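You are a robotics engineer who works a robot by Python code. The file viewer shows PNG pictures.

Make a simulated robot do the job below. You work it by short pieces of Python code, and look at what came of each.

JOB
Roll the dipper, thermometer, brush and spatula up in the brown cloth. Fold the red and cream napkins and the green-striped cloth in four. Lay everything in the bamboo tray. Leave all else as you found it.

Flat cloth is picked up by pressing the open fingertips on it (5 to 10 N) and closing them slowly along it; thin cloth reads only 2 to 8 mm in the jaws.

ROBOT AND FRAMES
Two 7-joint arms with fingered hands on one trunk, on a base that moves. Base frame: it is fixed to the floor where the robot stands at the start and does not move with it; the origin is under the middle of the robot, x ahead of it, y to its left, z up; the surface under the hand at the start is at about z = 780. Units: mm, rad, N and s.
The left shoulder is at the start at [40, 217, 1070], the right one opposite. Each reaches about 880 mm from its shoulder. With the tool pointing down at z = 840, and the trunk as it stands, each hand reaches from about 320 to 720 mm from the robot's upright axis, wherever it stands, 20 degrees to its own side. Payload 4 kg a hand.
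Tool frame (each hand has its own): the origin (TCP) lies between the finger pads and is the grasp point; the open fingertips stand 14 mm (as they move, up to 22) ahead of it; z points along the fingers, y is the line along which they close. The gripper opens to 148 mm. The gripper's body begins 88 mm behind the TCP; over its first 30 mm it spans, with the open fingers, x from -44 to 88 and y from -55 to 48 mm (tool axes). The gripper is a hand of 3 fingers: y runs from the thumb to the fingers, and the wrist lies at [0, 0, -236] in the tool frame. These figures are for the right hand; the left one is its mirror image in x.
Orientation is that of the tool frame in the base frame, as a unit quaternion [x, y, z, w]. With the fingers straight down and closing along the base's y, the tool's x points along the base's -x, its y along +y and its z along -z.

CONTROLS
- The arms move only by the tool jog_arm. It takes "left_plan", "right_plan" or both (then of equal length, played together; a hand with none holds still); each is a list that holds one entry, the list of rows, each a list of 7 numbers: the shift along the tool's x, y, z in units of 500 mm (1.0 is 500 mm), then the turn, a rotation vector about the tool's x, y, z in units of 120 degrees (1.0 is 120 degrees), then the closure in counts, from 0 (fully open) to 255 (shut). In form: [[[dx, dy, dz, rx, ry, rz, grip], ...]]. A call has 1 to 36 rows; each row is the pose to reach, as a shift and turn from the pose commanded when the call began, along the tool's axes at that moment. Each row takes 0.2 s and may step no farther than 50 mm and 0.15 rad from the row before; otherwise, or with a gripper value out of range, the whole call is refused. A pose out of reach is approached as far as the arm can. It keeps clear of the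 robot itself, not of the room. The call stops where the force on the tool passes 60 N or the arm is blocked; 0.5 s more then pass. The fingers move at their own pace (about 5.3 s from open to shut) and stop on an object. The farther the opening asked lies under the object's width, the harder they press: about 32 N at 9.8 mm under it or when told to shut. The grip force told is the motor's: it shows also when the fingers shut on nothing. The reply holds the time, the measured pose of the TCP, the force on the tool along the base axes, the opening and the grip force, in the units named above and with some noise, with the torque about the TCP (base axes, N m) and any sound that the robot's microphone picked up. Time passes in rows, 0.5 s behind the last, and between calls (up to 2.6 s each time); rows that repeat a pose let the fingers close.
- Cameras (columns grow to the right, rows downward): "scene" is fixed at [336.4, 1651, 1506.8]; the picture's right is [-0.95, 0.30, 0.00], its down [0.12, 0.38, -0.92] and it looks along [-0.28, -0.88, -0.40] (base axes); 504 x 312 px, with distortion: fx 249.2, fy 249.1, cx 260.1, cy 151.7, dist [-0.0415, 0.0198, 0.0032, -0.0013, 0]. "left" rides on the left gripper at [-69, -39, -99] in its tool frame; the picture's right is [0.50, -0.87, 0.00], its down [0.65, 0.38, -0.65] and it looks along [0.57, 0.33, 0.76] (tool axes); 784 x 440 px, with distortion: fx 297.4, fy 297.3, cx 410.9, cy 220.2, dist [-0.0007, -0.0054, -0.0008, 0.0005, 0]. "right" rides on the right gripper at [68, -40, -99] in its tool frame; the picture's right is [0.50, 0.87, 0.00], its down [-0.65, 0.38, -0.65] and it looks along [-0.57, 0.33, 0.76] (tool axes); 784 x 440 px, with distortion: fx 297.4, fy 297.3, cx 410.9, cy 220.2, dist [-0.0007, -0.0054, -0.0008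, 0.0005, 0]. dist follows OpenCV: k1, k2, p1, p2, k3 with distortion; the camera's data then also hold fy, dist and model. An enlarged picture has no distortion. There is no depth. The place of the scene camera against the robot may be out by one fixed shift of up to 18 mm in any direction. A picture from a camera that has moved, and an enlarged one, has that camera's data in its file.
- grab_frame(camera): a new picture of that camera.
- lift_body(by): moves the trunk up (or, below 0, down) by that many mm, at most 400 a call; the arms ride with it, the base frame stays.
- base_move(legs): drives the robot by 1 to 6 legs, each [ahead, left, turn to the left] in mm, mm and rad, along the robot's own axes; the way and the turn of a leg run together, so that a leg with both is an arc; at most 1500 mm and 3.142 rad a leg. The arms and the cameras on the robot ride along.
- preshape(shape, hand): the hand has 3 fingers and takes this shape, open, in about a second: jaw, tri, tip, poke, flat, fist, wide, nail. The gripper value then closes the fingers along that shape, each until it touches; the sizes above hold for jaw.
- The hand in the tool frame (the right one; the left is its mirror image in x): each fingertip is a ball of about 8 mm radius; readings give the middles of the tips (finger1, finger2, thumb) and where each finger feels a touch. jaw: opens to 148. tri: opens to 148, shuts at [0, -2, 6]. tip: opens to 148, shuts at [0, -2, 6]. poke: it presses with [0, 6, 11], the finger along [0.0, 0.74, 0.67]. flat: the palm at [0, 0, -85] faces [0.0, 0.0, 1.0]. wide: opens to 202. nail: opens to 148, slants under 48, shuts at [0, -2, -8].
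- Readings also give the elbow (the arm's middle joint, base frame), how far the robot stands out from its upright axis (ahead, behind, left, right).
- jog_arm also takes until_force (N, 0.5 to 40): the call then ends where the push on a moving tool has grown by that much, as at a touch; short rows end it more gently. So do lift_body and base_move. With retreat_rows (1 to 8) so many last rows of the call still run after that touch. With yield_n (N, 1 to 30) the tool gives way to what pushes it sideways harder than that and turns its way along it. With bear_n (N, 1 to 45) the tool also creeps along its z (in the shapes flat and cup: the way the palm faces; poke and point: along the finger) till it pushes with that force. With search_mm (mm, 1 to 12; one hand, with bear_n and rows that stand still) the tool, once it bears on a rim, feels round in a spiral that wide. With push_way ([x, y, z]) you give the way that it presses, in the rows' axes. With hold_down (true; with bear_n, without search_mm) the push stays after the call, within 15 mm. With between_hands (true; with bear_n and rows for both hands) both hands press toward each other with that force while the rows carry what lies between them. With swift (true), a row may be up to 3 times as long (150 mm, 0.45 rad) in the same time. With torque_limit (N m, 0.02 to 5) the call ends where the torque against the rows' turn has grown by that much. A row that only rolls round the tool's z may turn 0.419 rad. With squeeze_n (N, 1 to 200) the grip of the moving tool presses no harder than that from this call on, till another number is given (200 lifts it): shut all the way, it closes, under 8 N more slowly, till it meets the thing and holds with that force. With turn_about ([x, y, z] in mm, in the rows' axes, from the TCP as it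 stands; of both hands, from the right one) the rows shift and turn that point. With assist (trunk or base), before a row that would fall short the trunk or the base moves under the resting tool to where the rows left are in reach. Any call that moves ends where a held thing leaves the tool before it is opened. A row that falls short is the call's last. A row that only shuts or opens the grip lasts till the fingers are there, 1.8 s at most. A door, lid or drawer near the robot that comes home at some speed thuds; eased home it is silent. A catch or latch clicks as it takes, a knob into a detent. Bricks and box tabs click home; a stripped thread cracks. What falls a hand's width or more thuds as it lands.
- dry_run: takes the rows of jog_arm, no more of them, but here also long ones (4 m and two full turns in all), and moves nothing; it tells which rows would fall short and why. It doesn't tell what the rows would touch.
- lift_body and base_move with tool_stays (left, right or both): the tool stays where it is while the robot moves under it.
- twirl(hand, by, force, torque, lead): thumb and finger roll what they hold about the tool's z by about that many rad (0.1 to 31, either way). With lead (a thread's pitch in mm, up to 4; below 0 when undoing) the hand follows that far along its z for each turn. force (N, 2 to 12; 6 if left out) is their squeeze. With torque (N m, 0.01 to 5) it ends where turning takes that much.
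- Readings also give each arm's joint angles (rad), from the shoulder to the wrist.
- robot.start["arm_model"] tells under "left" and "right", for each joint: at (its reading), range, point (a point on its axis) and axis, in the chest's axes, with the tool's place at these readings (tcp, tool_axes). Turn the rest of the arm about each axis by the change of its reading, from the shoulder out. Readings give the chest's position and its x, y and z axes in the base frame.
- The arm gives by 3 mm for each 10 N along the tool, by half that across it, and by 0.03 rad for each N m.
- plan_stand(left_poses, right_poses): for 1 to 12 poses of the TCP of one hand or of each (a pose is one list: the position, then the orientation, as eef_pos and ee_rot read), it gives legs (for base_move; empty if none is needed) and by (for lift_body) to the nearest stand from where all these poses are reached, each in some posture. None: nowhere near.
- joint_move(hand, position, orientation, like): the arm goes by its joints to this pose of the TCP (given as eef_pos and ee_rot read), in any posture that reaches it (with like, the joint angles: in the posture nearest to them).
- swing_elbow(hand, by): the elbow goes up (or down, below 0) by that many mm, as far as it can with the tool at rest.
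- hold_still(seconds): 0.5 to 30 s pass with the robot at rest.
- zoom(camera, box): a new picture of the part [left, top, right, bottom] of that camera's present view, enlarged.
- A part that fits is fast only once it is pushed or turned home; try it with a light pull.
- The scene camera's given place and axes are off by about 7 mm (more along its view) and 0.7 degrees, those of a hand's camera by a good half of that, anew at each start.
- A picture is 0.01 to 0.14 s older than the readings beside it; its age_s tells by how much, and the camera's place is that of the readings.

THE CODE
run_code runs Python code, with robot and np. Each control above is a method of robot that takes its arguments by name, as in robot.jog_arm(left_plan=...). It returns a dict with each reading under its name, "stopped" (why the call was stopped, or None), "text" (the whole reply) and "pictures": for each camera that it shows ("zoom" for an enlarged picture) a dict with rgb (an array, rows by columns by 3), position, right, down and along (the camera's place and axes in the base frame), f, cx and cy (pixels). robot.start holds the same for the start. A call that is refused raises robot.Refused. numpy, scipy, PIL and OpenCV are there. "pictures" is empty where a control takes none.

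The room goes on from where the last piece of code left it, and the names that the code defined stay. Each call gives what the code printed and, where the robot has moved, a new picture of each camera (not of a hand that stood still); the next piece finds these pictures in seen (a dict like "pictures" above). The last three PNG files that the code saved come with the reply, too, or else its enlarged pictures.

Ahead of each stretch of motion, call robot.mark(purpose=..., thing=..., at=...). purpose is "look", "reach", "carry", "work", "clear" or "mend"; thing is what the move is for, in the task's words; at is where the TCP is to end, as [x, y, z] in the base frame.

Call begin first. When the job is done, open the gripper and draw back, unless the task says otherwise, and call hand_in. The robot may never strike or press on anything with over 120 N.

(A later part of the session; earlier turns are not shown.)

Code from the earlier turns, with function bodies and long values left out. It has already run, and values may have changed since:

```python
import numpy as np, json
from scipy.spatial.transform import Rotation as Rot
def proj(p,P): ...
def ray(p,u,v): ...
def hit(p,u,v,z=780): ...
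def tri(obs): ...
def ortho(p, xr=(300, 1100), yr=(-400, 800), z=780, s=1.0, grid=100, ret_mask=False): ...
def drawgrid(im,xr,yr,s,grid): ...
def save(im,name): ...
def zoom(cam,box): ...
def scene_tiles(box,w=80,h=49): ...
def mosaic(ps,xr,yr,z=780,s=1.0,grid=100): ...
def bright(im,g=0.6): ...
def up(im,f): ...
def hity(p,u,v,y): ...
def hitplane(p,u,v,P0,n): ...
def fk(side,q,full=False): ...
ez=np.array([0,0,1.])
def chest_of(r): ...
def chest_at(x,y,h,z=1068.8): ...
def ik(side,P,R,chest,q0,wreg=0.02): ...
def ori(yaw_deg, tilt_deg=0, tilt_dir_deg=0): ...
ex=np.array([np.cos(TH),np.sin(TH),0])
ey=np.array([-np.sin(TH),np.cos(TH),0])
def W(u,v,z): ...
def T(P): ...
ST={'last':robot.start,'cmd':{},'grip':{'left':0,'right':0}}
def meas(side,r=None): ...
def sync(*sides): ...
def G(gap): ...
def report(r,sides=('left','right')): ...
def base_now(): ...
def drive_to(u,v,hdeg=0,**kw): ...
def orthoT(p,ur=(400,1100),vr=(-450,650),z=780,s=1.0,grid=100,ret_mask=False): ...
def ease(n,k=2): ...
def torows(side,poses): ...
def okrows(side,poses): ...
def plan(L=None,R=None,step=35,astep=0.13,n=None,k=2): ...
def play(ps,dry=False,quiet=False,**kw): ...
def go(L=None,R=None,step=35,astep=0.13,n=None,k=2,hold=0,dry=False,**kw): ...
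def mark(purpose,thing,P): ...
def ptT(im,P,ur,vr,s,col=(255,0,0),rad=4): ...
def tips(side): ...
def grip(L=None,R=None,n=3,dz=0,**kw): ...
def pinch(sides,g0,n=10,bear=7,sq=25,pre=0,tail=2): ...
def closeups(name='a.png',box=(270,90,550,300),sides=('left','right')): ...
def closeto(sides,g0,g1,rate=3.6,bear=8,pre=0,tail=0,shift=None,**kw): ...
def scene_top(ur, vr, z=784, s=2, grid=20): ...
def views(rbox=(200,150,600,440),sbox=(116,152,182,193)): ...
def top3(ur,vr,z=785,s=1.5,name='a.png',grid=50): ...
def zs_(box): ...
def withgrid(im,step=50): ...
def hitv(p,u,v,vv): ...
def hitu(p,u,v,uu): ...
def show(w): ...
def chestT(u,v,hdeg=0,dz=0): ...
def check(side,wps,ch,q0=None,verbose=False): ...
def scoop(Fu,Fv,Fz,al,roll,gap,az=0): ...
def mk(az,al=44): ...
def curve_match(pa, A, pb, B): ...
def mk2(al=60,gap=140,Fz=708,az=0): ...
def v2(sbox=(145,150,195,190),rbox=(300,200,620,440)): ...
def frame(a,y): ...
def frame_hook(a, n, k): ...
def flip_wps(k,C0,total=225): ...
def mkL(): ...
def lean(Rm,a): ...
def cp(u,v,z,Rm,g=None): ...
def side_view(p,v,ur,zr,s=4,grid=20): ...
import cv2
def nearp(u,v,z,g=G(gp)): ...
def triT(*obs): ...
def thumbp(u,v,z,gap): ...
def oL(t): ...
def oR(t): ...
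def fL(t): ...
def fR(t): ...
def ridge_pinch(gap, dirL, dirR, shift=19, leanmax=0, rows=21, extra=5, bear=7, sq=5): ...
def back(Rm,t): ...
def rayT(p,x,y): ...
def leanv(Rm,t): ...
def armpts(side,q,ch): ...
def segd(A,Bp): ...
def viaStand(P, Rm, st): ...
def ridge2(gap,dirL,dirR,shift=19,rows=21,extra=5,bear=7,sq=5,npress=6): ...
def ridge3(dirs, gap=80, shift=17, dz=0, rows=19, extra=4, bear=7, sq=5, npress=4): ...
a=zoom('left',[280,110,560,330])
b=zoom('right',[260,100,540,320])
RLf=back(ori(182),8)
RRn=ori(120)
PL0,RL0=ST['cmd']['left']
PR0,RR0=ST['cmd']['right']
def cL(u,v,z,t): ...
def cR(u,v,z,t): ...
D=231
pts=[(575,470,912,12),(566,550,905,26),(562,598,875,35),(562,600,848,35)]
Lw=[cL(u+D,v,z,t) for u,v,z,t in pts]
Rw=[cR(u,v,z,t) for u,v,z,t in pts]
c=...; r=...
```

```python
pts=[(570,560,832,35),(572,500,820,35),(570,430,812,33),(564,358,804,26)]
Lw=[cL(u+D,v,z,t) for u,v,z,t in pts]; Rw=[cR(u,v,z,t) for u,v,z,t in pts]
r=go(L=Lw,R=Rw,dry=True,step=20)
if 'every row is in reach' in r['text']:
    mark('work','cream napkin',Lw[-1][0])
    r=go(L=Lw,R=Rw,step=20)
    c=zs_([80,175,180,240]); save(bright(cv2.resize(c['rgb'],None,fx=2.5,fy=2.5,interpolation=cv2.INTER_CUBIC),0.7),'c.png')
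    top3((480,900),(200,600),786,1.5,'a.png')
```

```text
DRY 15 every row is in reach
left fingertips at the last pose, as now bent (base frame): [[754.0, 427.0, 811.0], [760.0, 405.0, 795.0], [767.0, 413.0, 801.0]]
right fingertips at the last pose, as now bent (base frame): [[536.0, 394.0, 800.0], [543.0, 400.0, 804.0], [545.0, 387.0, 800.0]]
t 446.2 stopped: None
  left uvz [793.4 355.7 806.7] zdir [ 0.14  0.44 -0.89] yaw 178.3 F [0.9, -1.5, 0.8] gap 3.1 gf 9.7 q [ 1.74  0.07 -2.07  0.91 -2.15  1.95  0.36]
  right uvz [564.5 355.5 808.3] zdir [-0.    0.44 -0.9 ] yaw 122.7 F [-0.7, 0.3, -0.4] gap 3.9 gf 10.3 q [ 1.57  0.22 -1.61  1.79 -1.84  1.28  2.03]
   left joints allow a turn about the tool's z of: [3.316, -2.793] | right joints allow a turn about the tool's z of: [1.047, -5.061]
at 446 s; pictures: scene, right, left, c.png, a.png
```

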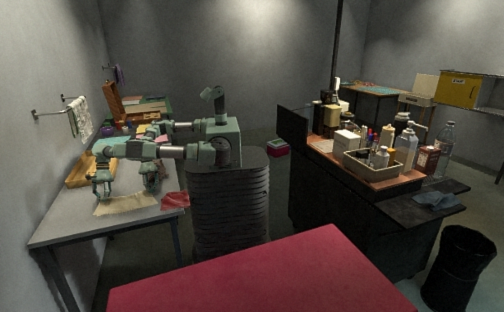

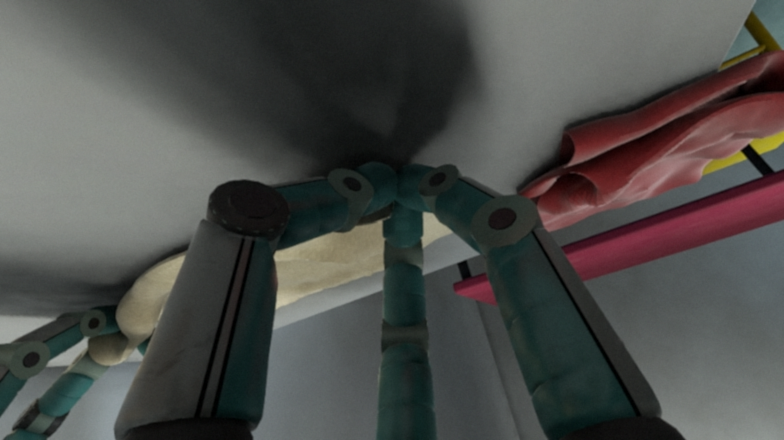

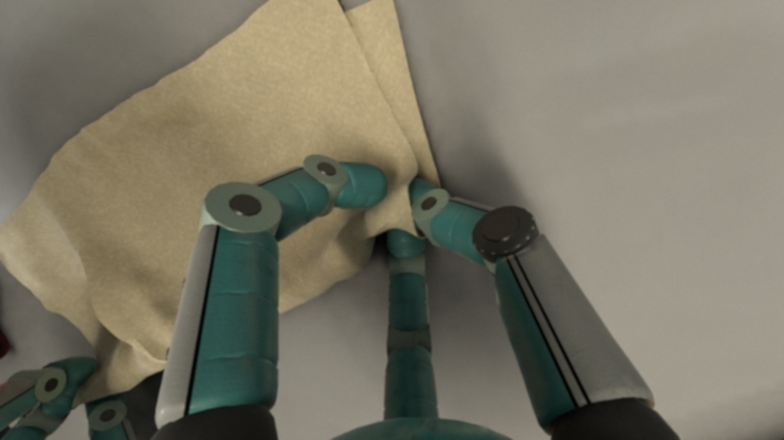

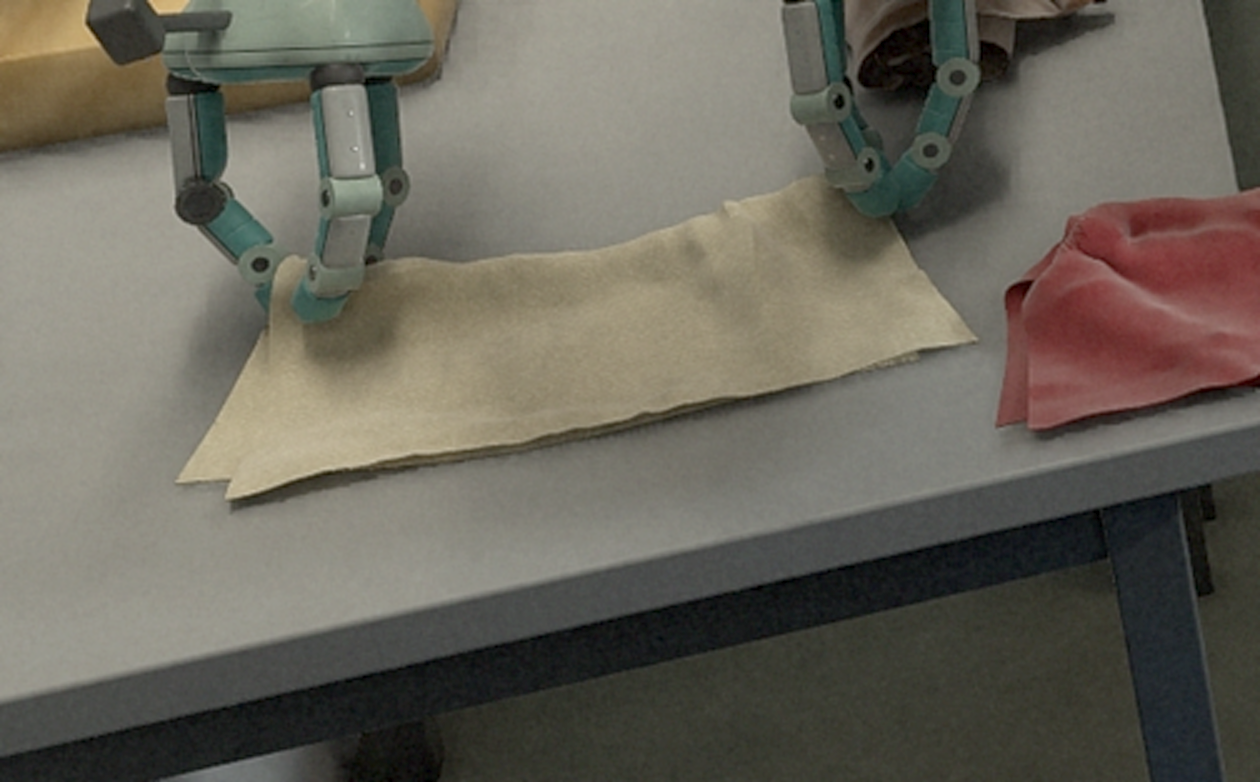

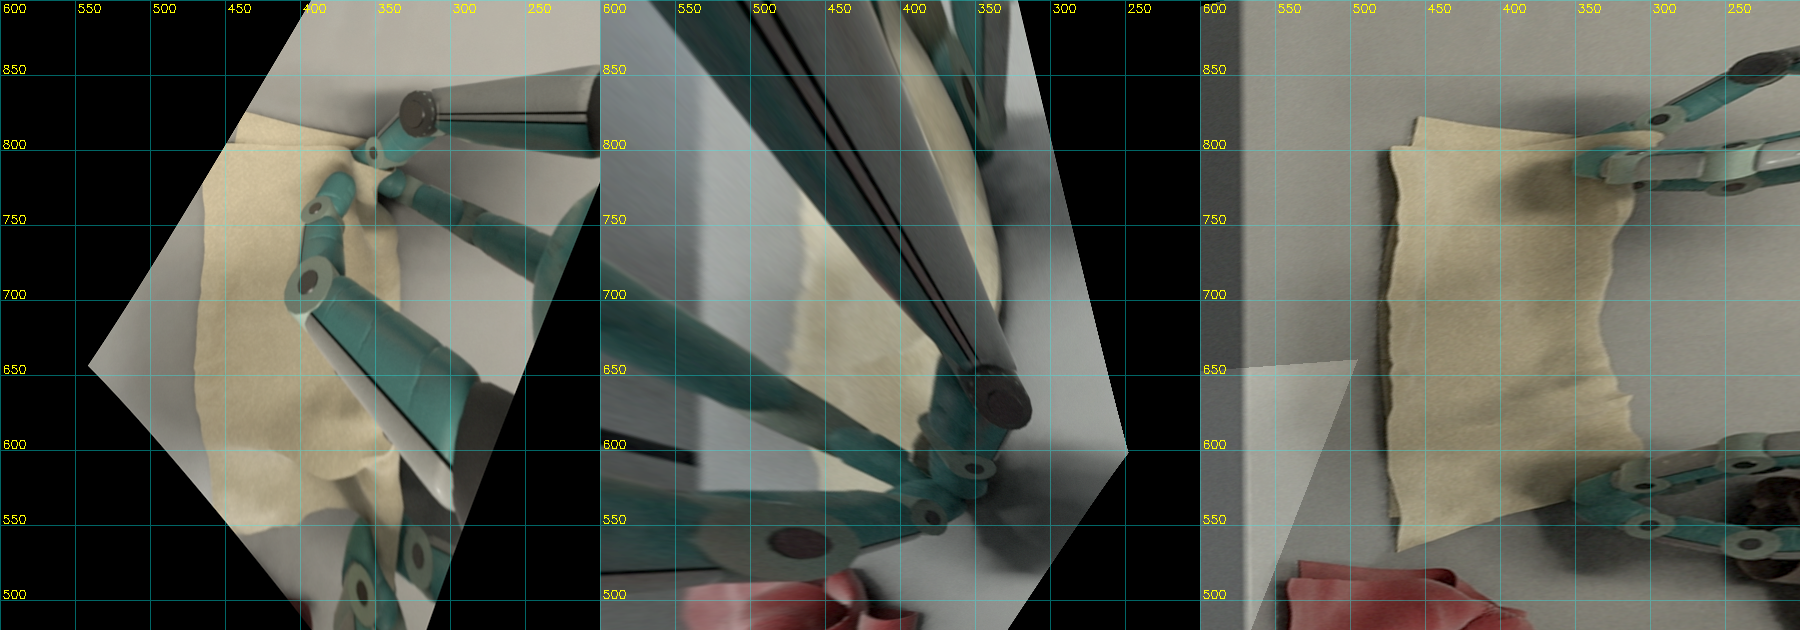

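```python
mark('clear','cream napkin',W(830,352,840))
PL0,RL0=ST['cmd']['left']; PR0,RR0=ST['cmd']['right']
r=go(L=[(PL0+W(1,0,2),RL0,G(22)),(PL0+W(6,0,5),RL0,G(48)),(PL0+W(32,0,12),RL0,G(56)),(PL0+W(38,5,45),RL0,G(62))],
     R=[(PR0+W(0,0,1),RR0,G(22)),(PR0+W(-2,0,3),RR0,G(48)),(PR0+W(-26,0,12),RR0,G(56)),(PR0+W(-30,0,45),RR0,G(62))],step=20)
mark('reach','cream napkin',W(680,476,800))
Lw=[(W(780,440,880),ori(165),G(75)),(W(690,490,860),ori(150),G(80))]; Rw=[(W(580,320,885),ori(165),G(75)),(W(672,320,860),ori(210),G(80))]
r=go(L=Lw,R=Rw)
top3((480,900),(200,600),786,1.5,'a.png')
c=zs_([80,175,180,240]); save(bright(cv2.resize(c['rgb'],None,fx=2.5,fy=2.5,interpolation=cv2.INTER_CUBIC),0.7),'c.png')
```

```text
t 451.3 stopped: None
  left uvz [830.6 360.6 851.4] zdir [ 0.14  0.44 -0.89] yaw 178.3 F [0.8, -1.7, 0.6] gap 61.6 gf 0.2 q [ 1.74 -0.05 -2.12  0.52 -2.11  2.    0.05]
  right uvz [534.6 355.5 853. ] zdir [-0.    0.44 -0.9 ] yaw 122.7 F [-0.9, 0.8, -0.4] gap 62.2 gf 0.1 q [ 1.65  0.24 -1.56  1.91 -1.82  1.33  2.12]
   left joints allow a turn about the tool's z of: [2.967, -3.142] | right joints allow a turn about the tool's z of: [1.571, -5.061]
t 455.6 stopped: None
  left uvz [688.8 490.4 857.3] zdir [ 0. -0. -1.] yaw 150.0 F [-0.5, 0.1, 0.4] gap 78.7 gf 0.0 q [ 1.86  0.82 -1.81  1.72 -1.96  1.82 -0.02]
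  right uvz [672.7 320.  859.4] zdir [-0. -0. -1.] yaw 209.9 F [0.0, -0.6, -0.3] gap 79.2 gf 0.1 q [ 1.87 -0.13 -1.89  1.11 -1.66  1.68 -0.09]
   left joints allow a turn about the tool's z of: [2.967, -3.491] | right joints allow a turn about the tool's z of: [3.142, -2.793]
at 456 s; pictures: scene, right, left, a.png, c.png
```

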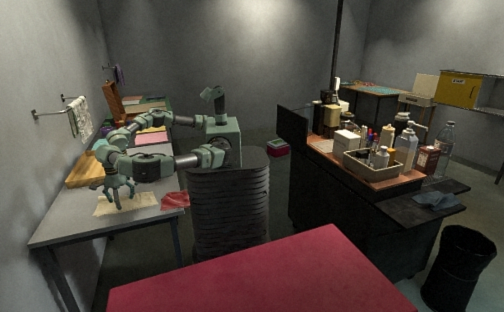

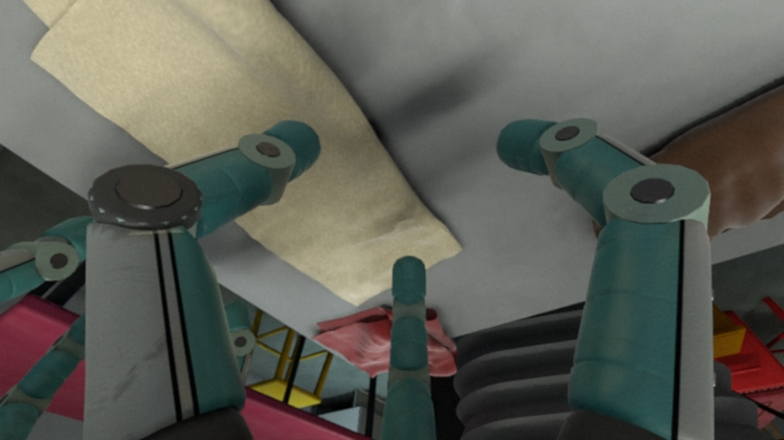

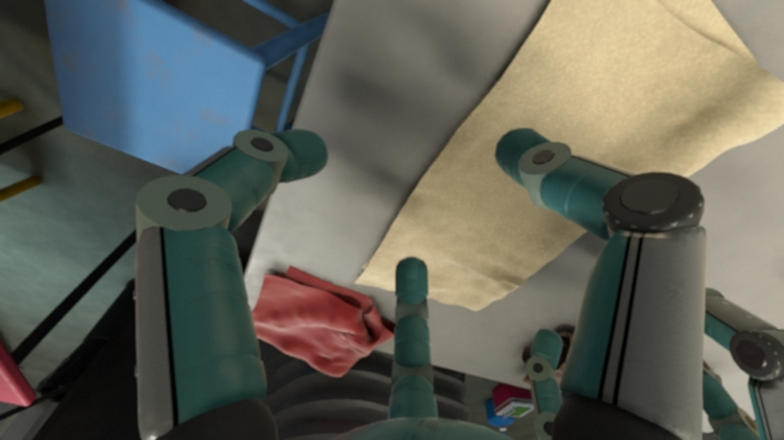

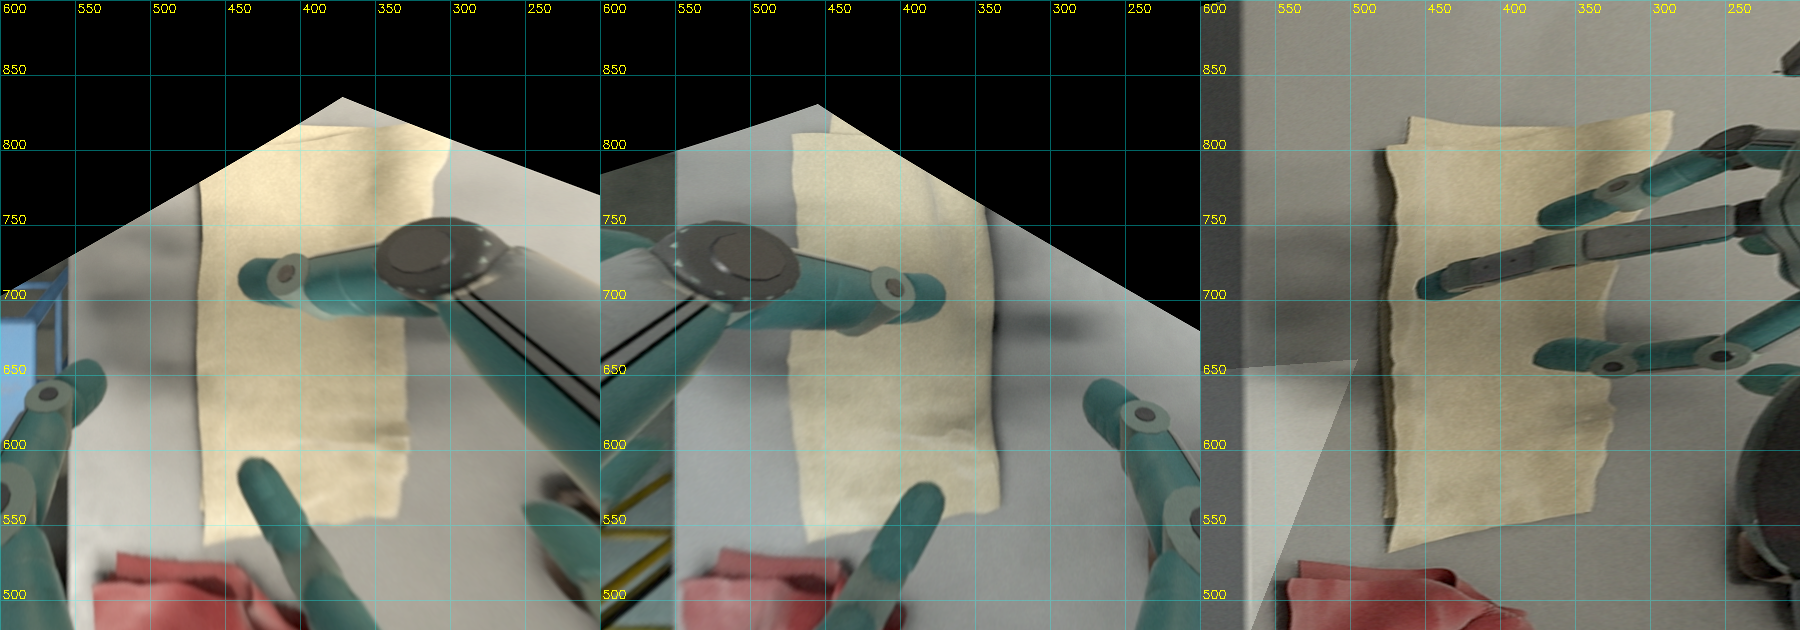

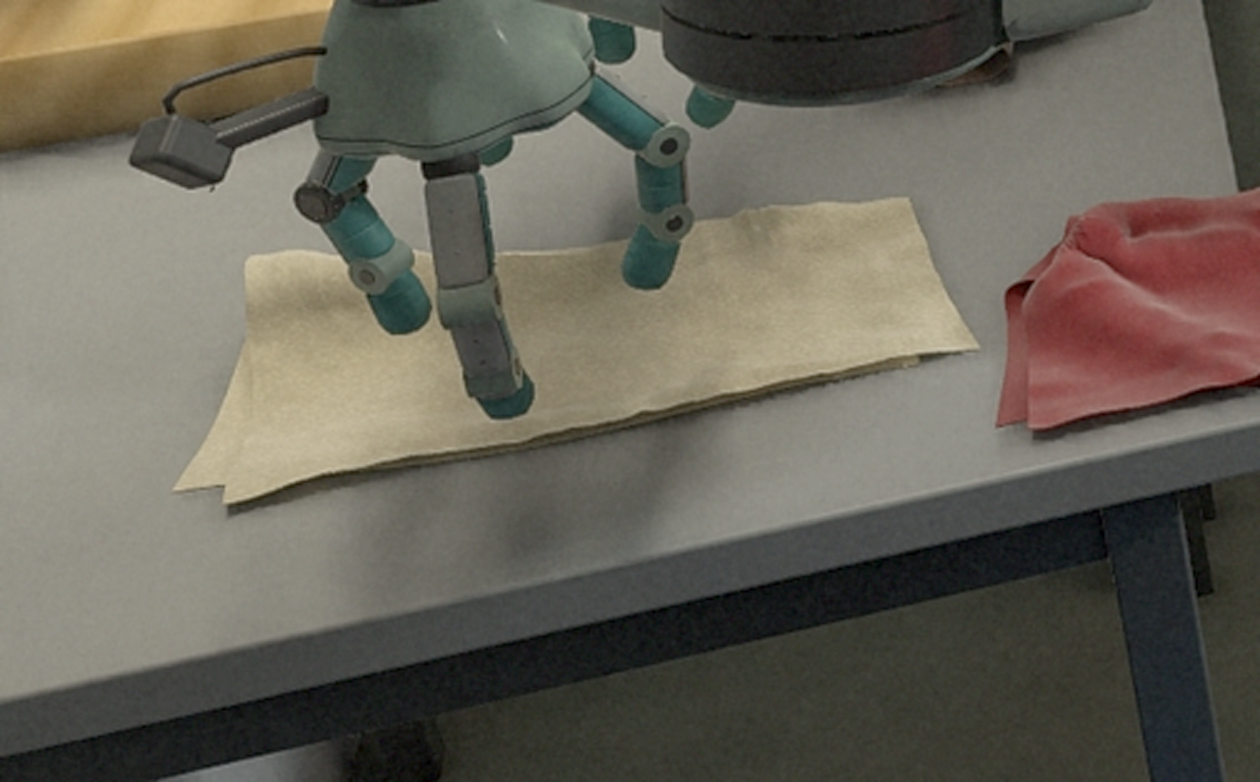

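```python
mark('reach','cream napkin',W(680.5,475,799))
RL2=ori(153); RR2=ori(213)
dL=-(np.cos(np.radians(93))*ex+np.sin(np.radians(93))*ey); dR=-dL
r=go(L=[(W(681,478,825),RL2,G(80)),(W(680,475,801),RL2,G(80))],R=[(W(685,330,825),RR2,G(80)),(W(687,333,801),RR2,G(80))],step=22)
print([T(t).round(0) for t in tips('left')],[T(t).round(0) for t in tips('right')])
top3((480,900),(200,600),786,1.5,'a.png')
```

```text
t 457.2 stopped: None
  left uvz [679.1 475.2 797.9] zdir [ 0. -0. -1.] yaw 152.9 F [-0.3, -0.1, 1.0] gap 78.7 gf 0.1 q [ 1.73  0.8  -1.8   1.77 -2.02  1.72  0.16]
  right uvz [687.9 333.5 800.2] zdir [-0.  0. -1.] yaw 213.0 F [-0.8, -1.1, -0.1] gap 79.2 gf 0.1 q [ 1.75 -0.2  -1.92  0.98 -1.68  1.62 -0.16]
   left joints allow a turn about the tool's z of: [3.142, -3.316] | right joints allow a turn about the tool's z of: [3.142, -2.793]
[array([677., 523., 791.]), array([640., 450., 792.]), array([721., 454., 792.])] [array([690., 286., 794.]), array([645., 355., 794.]), array([727., 359., 794.])]
at 457 s; pictures: scene, right, left, a.png
```

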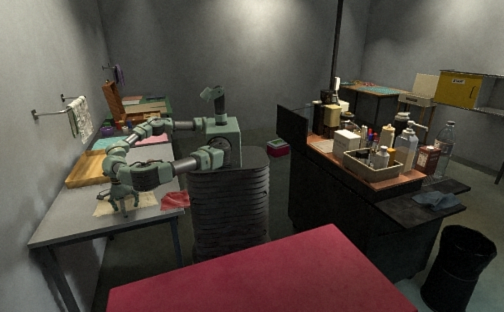

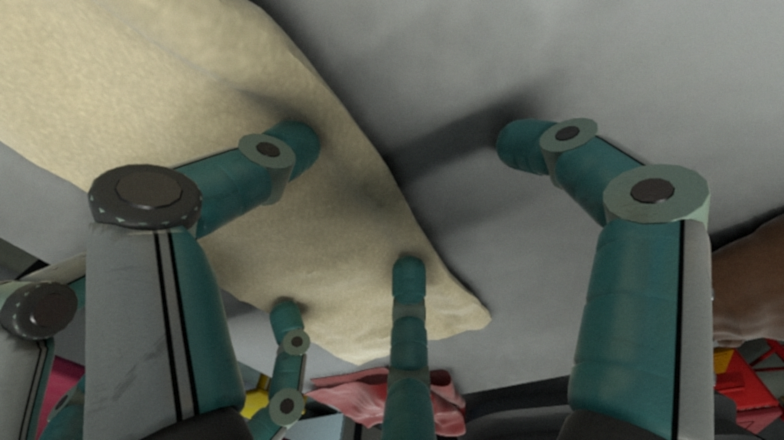

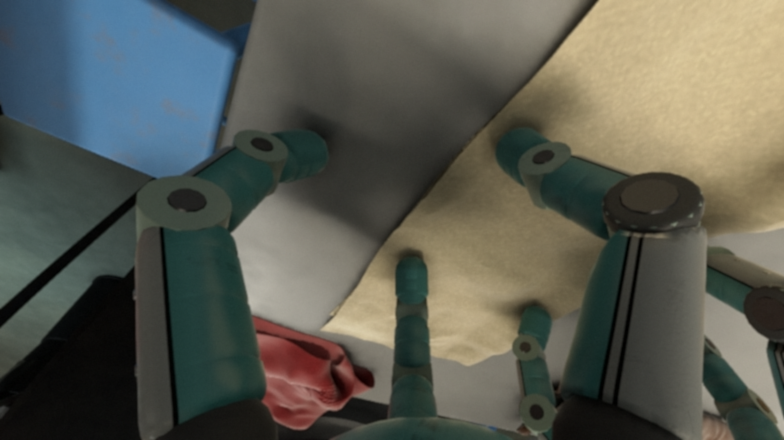

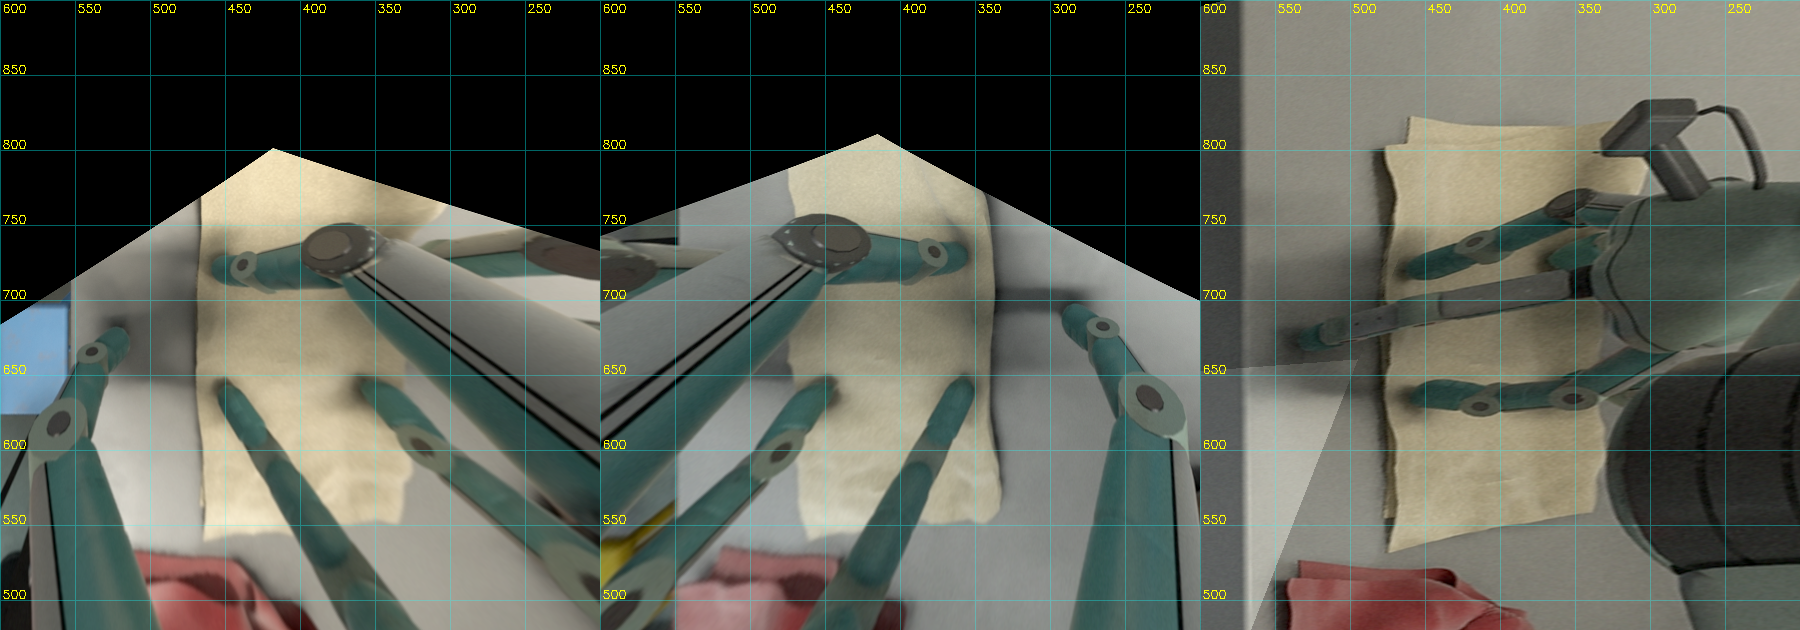

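```python
mark('work','cream napkin',W(682,456,797))
def ridge4(dirs,gap=80,shift=19,rows=19,extra=5,bear=7,sq=6,npress=5,leanmax=0,f0=0.6,pre={}):
    ps={s:[(ST['cmd'][s][0]+pre.get(s,0)*d,ST['cmd'][s][1],G(gap))]*npress for s,d in dirs.items()}
    r=play(ps,bear_n=bear,squeeze_n=sq,quiet=True)
    g={('L' if s=='left' else 'R'):G(gap) for s in dirs}
    for k in range(2):
        print('pressed',[(T(meas(s)[0]).round(1),r[s+'_contact_force']) for s in dirs])
        if min(r[s+'_contact_force'][2] for s in dirs)>4: break
        r=grip(**g,n=3,bear_n=bear,quiet=True)
    ps={}
    for s,d in dirs.items():
        P0,R0=ST['cmd'][s]; C=P0+6*R0[:,2]; out=[]
        for i in range(1,rows+extra+1):
            f=min(1,(i+0.5)/rows); a=np.radians(leanmax*np.clip(((i+0.5)/rows-f0)/(1.1-f0),0,1))
            Rm=Rot.from_rotvec(np.cross(-ez,d)*a).as_matrix()@R0
            out.append((C+f*shift*d-6*Rm[:,2],Rm,255))
        ps[s]=out
    r=play(ps,bear_n=bear,squeeze_n=sq)
    for s in dirs: print(s,[T(t).round(0) for t in tips(s)])
    return r
r=ridge4({'left':dL,'right':dR},shift=18,bear=8,sq=6.5,leanmax=7,pre={'left':2.5})
a=zoom('left',[230,80,610,360]); b=zoom('right',[210,80,590,360])
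save(bright(np.hstack([a['rgb'],b['rgb']]),0.65),'b.png')
c=zs_([90,180,170,230]); save(bright(cv2.resize(c['rgb'],None,fx=2.5,fy=2.5,interpolation=cv2.INTER_CUBIC),0.7),'c.png')
```

```text
pressed [(array([678.9, 472.4, 795.5]), [-0.8, 1.9, 7.9]), (array([687.7, 333.2, 795.5]), [-0.5, -1.4, 10.1])]
t 464.3 stopped: None
  left uvz [679.6 455.  795.6] zdir [ 0.01 -0.12 -0.99] yaw 152.9 F [-2.0, 2.2, 8.5] gap 8.7 gf 6.1 q [ 1.67  0.83 -1.72  1.78 -1.97  1.62  0.18]
  right uvz [687.1 349.3 795.1] zdir [ 0.    0.12 -0.99] yaw 212.7 F [0.2, -2.3, 6.9] gap 9.2 gf 6.9 q [ 1.71 -0.15 -1.86  1.02 -1.66  1.53 -0.12]
   left_mean force: [-1.35, 1.51, 7.12] | left_touch: [[0.1, 0.8, 14.7], -, -] | right_mean force: [-0.03, -2.31, 7.28] | right_touch: [[-1.6, 2.8, 15.2], -, -] | left joints allow a turn about the tool's z of: [3.142, -3.316] | right joints allow a turn about the tool's z of: [3.142, -2.793]
left [array([683., 456., 789.]), array([673., 447., 791.]), array([696., 447., 791.])]
right [array([688., 348., 789.]), array([677., 358., 790.]), array([700., 358., 792.])]
at 465 s; pictures: scene, right, left, b.png, c.png
```

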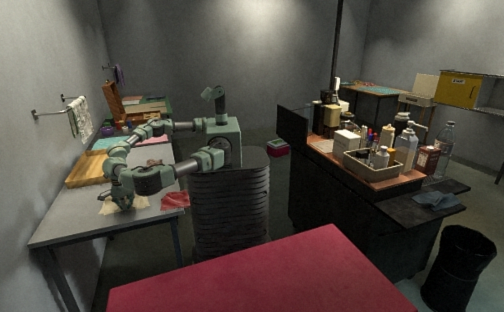

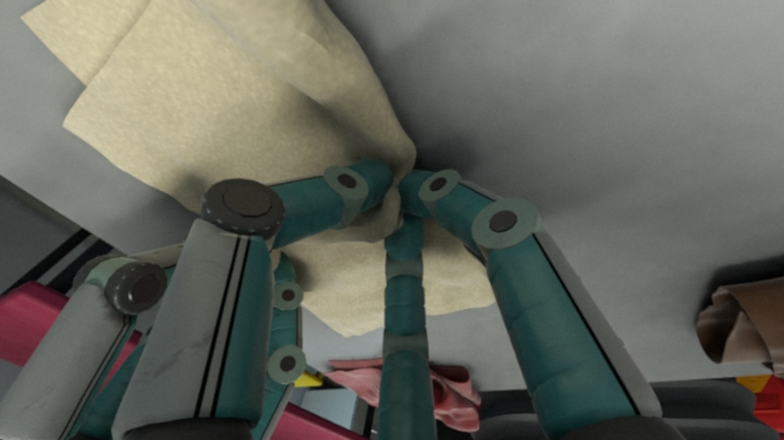

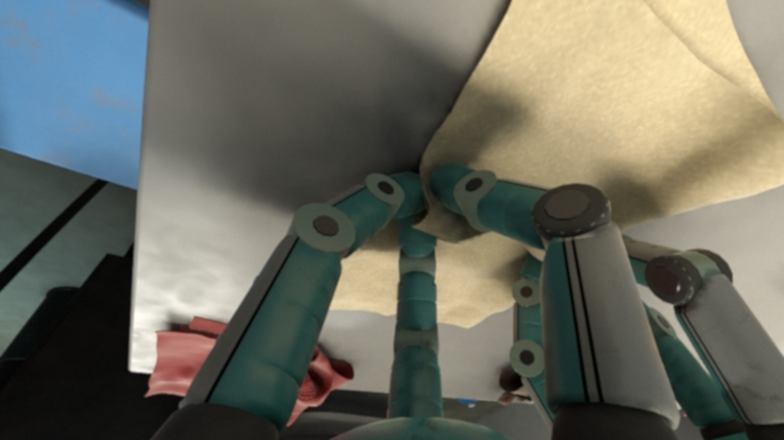

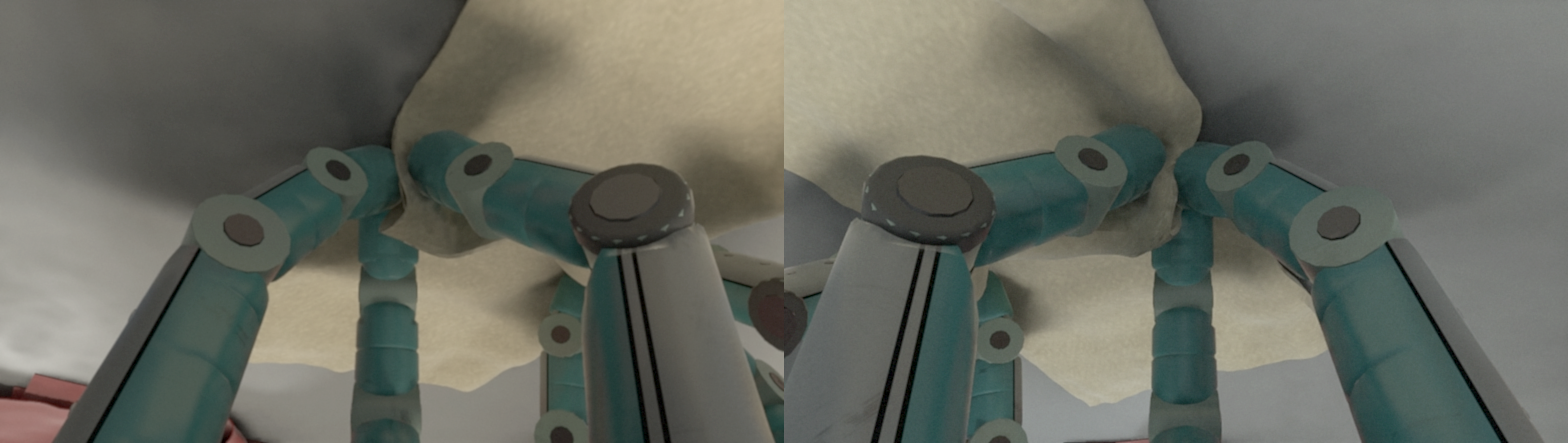

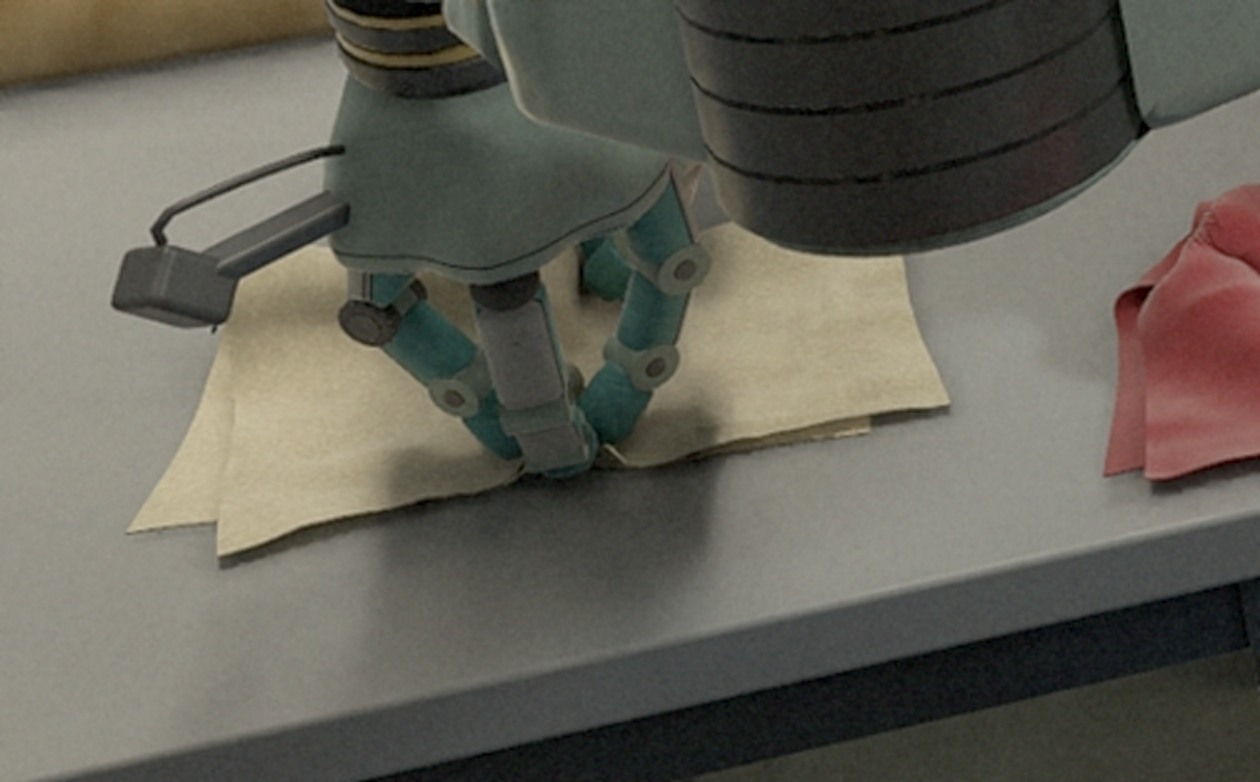

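```python
top3((480,900),(200,600),784,1.5,'a.png')
```

```text
at 467 s; pictures: a.png
```

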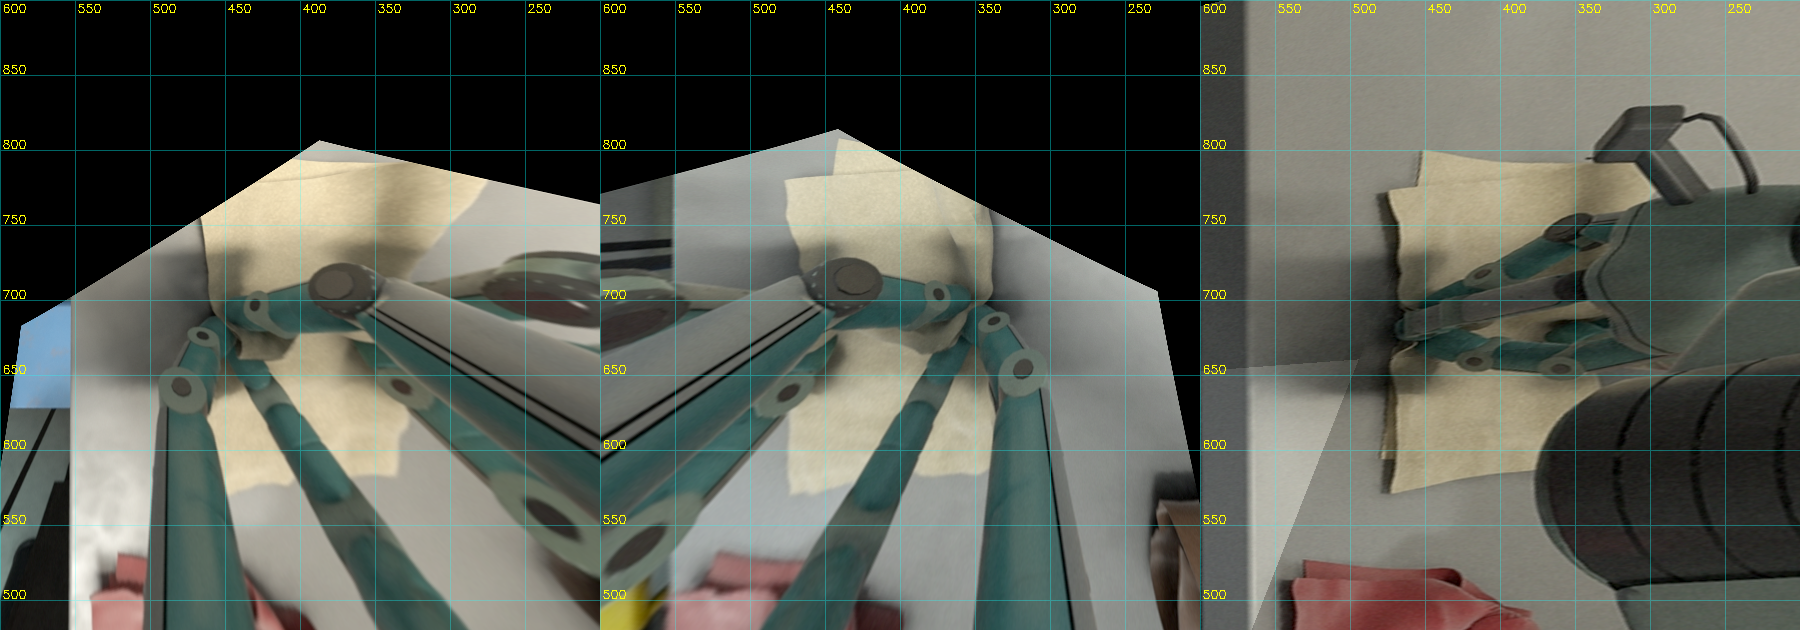

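```python
RL3=ori(150,7,270); RR3=ori(210,7,90)
def pair(u,vc,z,t,g=255,sep=104,dzL=0):
    return cp(u,vc+sep/2,z+dzL,back(RL3,t),g),cp(u,vc-sep/2,z,back(RR3,t),g)
PL0,RL0=ST['cmd']['left']; PR0,RR0=ST['cmd']['right']
wp=[pair(682,400,850,0),pair(675,370,903,8),pair(645,316,905,24)]
Lw=[(PL0+W(0,0,14),RL0,255)]+[w[0] for w in wp]; Rw=[(PR0+W(0,0,14),RR0,255)]+[w[1] for w in wp]
r=go(L=Lw,R=Rw,dry=True,step=16)
if 'every row is in reach' in r['text']:
    mark('work','cream napkin',Lw[-1][0])
    r=go(L=Lw,R=Rw,step=16,squeeze_n=10)
    c=zs_([100,160,180,215]); save(bright(cv2.resize(c['rgb'],None,fx=2.5,fy=2.5,interpolation=cv2.INTER_CUBIC),0.7),'c.png')
```

```text
DRY 14 every row is in reach
left fingertips at the last pose, as now bent (base frame): [[620.0, 415.0, 902.0], [611.0, 405.0, 899.0], [631.0, 405.0, 909.0]]
right fingertips at the last pose, as now bent (base frame): [[625.0, 308.0, 900.0], [614.0, 318.0, 897.0], [635.0, 319.0, 908.0]]
  off left [-0.1  0.  -4. ]
  off right [-0.8  1.1 -4.8]
t 469.8 stopped: None
  left uvz [642.4 368.7 906.4] zdir [ 0.4  -0.12 -0.91] yaw 147.2 F [0.8, 0.6, -0.4] gap 8.1 gf 10.2 q [ 1.89  0.68 -1.66  2.17 -2.28  1.74  0.63]
  right uvz [641.8 264.3 905.6] zdir [ 0.4   0.12 -0.91] yaw 212.9 F [-0.5, 0.8, 0.5] gap 9.5 gf 9.8 q [ 1.99  0.25 -1.82  1.85 -1.99  1.34  0.51]
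   left joints allow a turn about the tool's z of: [4.014, -2.793] | right joints allow a turn about the tool's z of: [3.142, -3.491]
at 470 s; pictures: scene, right, left, c.png
```

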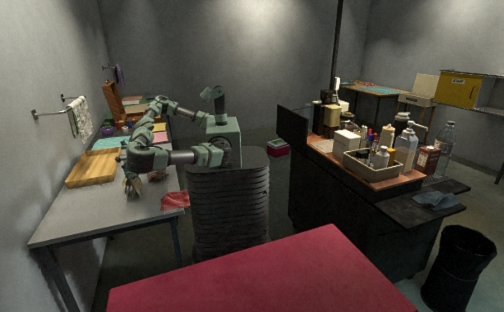

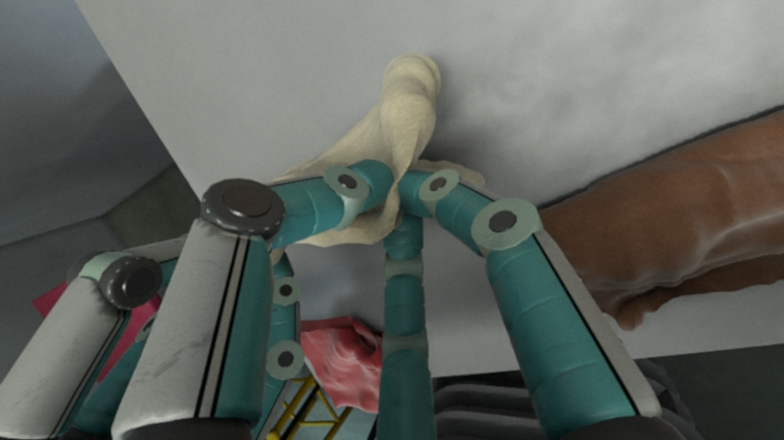

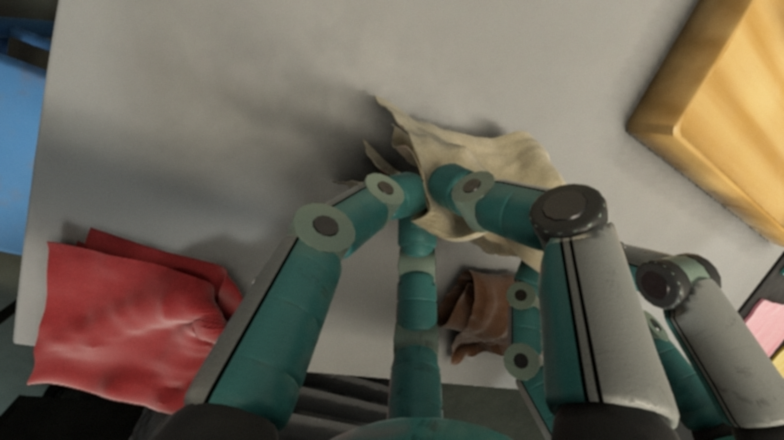

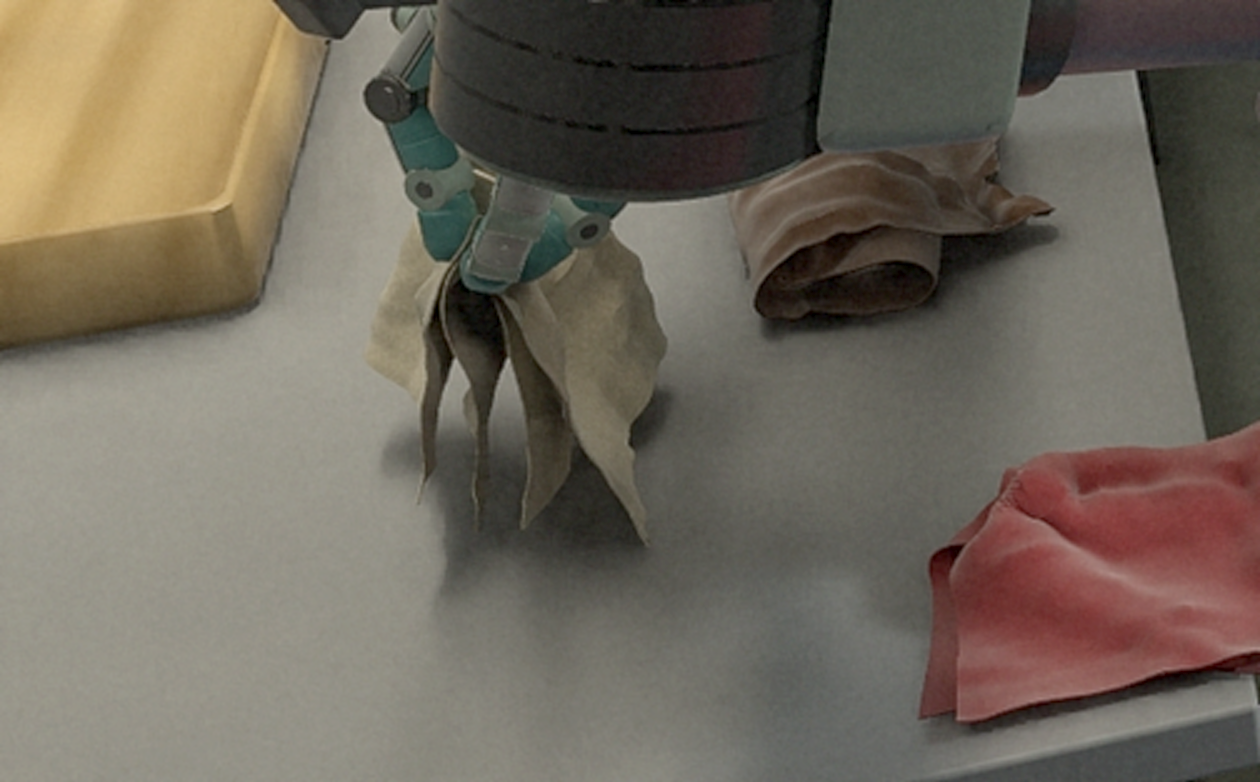

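```python
def sv(v,ur,zr,box,name='c.png',s=4):
    p=zs_(box); save(bright(side_view(p,v,ur,zr,s=s,grid=20),0.7),name); return p
p=sv(378,(520,760),(770,940),[110,165,170,210],'a.png')
mark('work','cream napkin',ST['cmd']['left'][0])
r=drive_to(-45,314,0,tool_stays='both')
wp=[pair(640,316,905,48)]
Lw=[w[0] for w in wp]; Rw=[w[1] for w in wp]
r=go(L=Lw,R=Rw,dry=True,step=16,astep=0.1)
if 'every row is in reach' in r['text']:
    r=go(L=Lw,R=Rw,step=16,astep=0.1)
p=sv(378,(520,760),(770,940),[110,165,170,210],'b.png')
```

```text
base uv [-49.1 318.1] head 0.59
t 475.0 stopped: None
  left uvz [640.4 373.7 906.3] zdir [ 0.41 -0.12 -0.91] yaw 147.7 F [-0.7, 0.7, -0.3] gap 8.1 gf 10.0 q [ 1.77  0.26 -1.65  1.18 -2.09  1.5  -0.03]
  right uvz [640.3 269.2 905.6] zdir [ 0.4   0.13 -0.91] yaw 213.5 F [-1.1, -0.3, -0.2] gap 9.5 gf 10.1 q [ 1.88  0.25 -1.87  1.19 -1.85  1.33  0.03]
DRY 7 every row is in reach
left fingertips at the last pose, as now bent (base frame): [[614.0, 415.0, 907.0], [608.0, 406.0, 901.0], [621.0, 406.0, 917.0]]
right fingertips at the last pose, as now bent (base frame): [[621.0, 308.0, 906.0], [612.0, 317.0, 898.0], [627.0, 318.0, 916.0]]
t 477.5 stopped: None
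  left uvz [635.1 369.9 909. ] zdir [ 0.74 -0.13 -0.66] yaw 137.1 F [1.0, 0.7, -1.1] gap 7.6 gf 10.1 q [ 1.73  0.4  -1.7   1.65 -2.61  1.34  0.48]
  right uvz [635.6 263.3 908.6] zdir [ 0.74  0.12 -0.66] yaw 222.9 F [-1.0, -0.1, 0.3] gap 9.5 gf 9.5 q [ 1.89  0.38 -1.95  1.67 -2.49  1.17  0.7 ]
   left joints allow a turn about the tool's z of: [4.189, -2.793] | right joints allow a turn about the tool's z of: [2.793, -4.189]
at 478 s; pictures: scene, right, left, a.png, b.png
```

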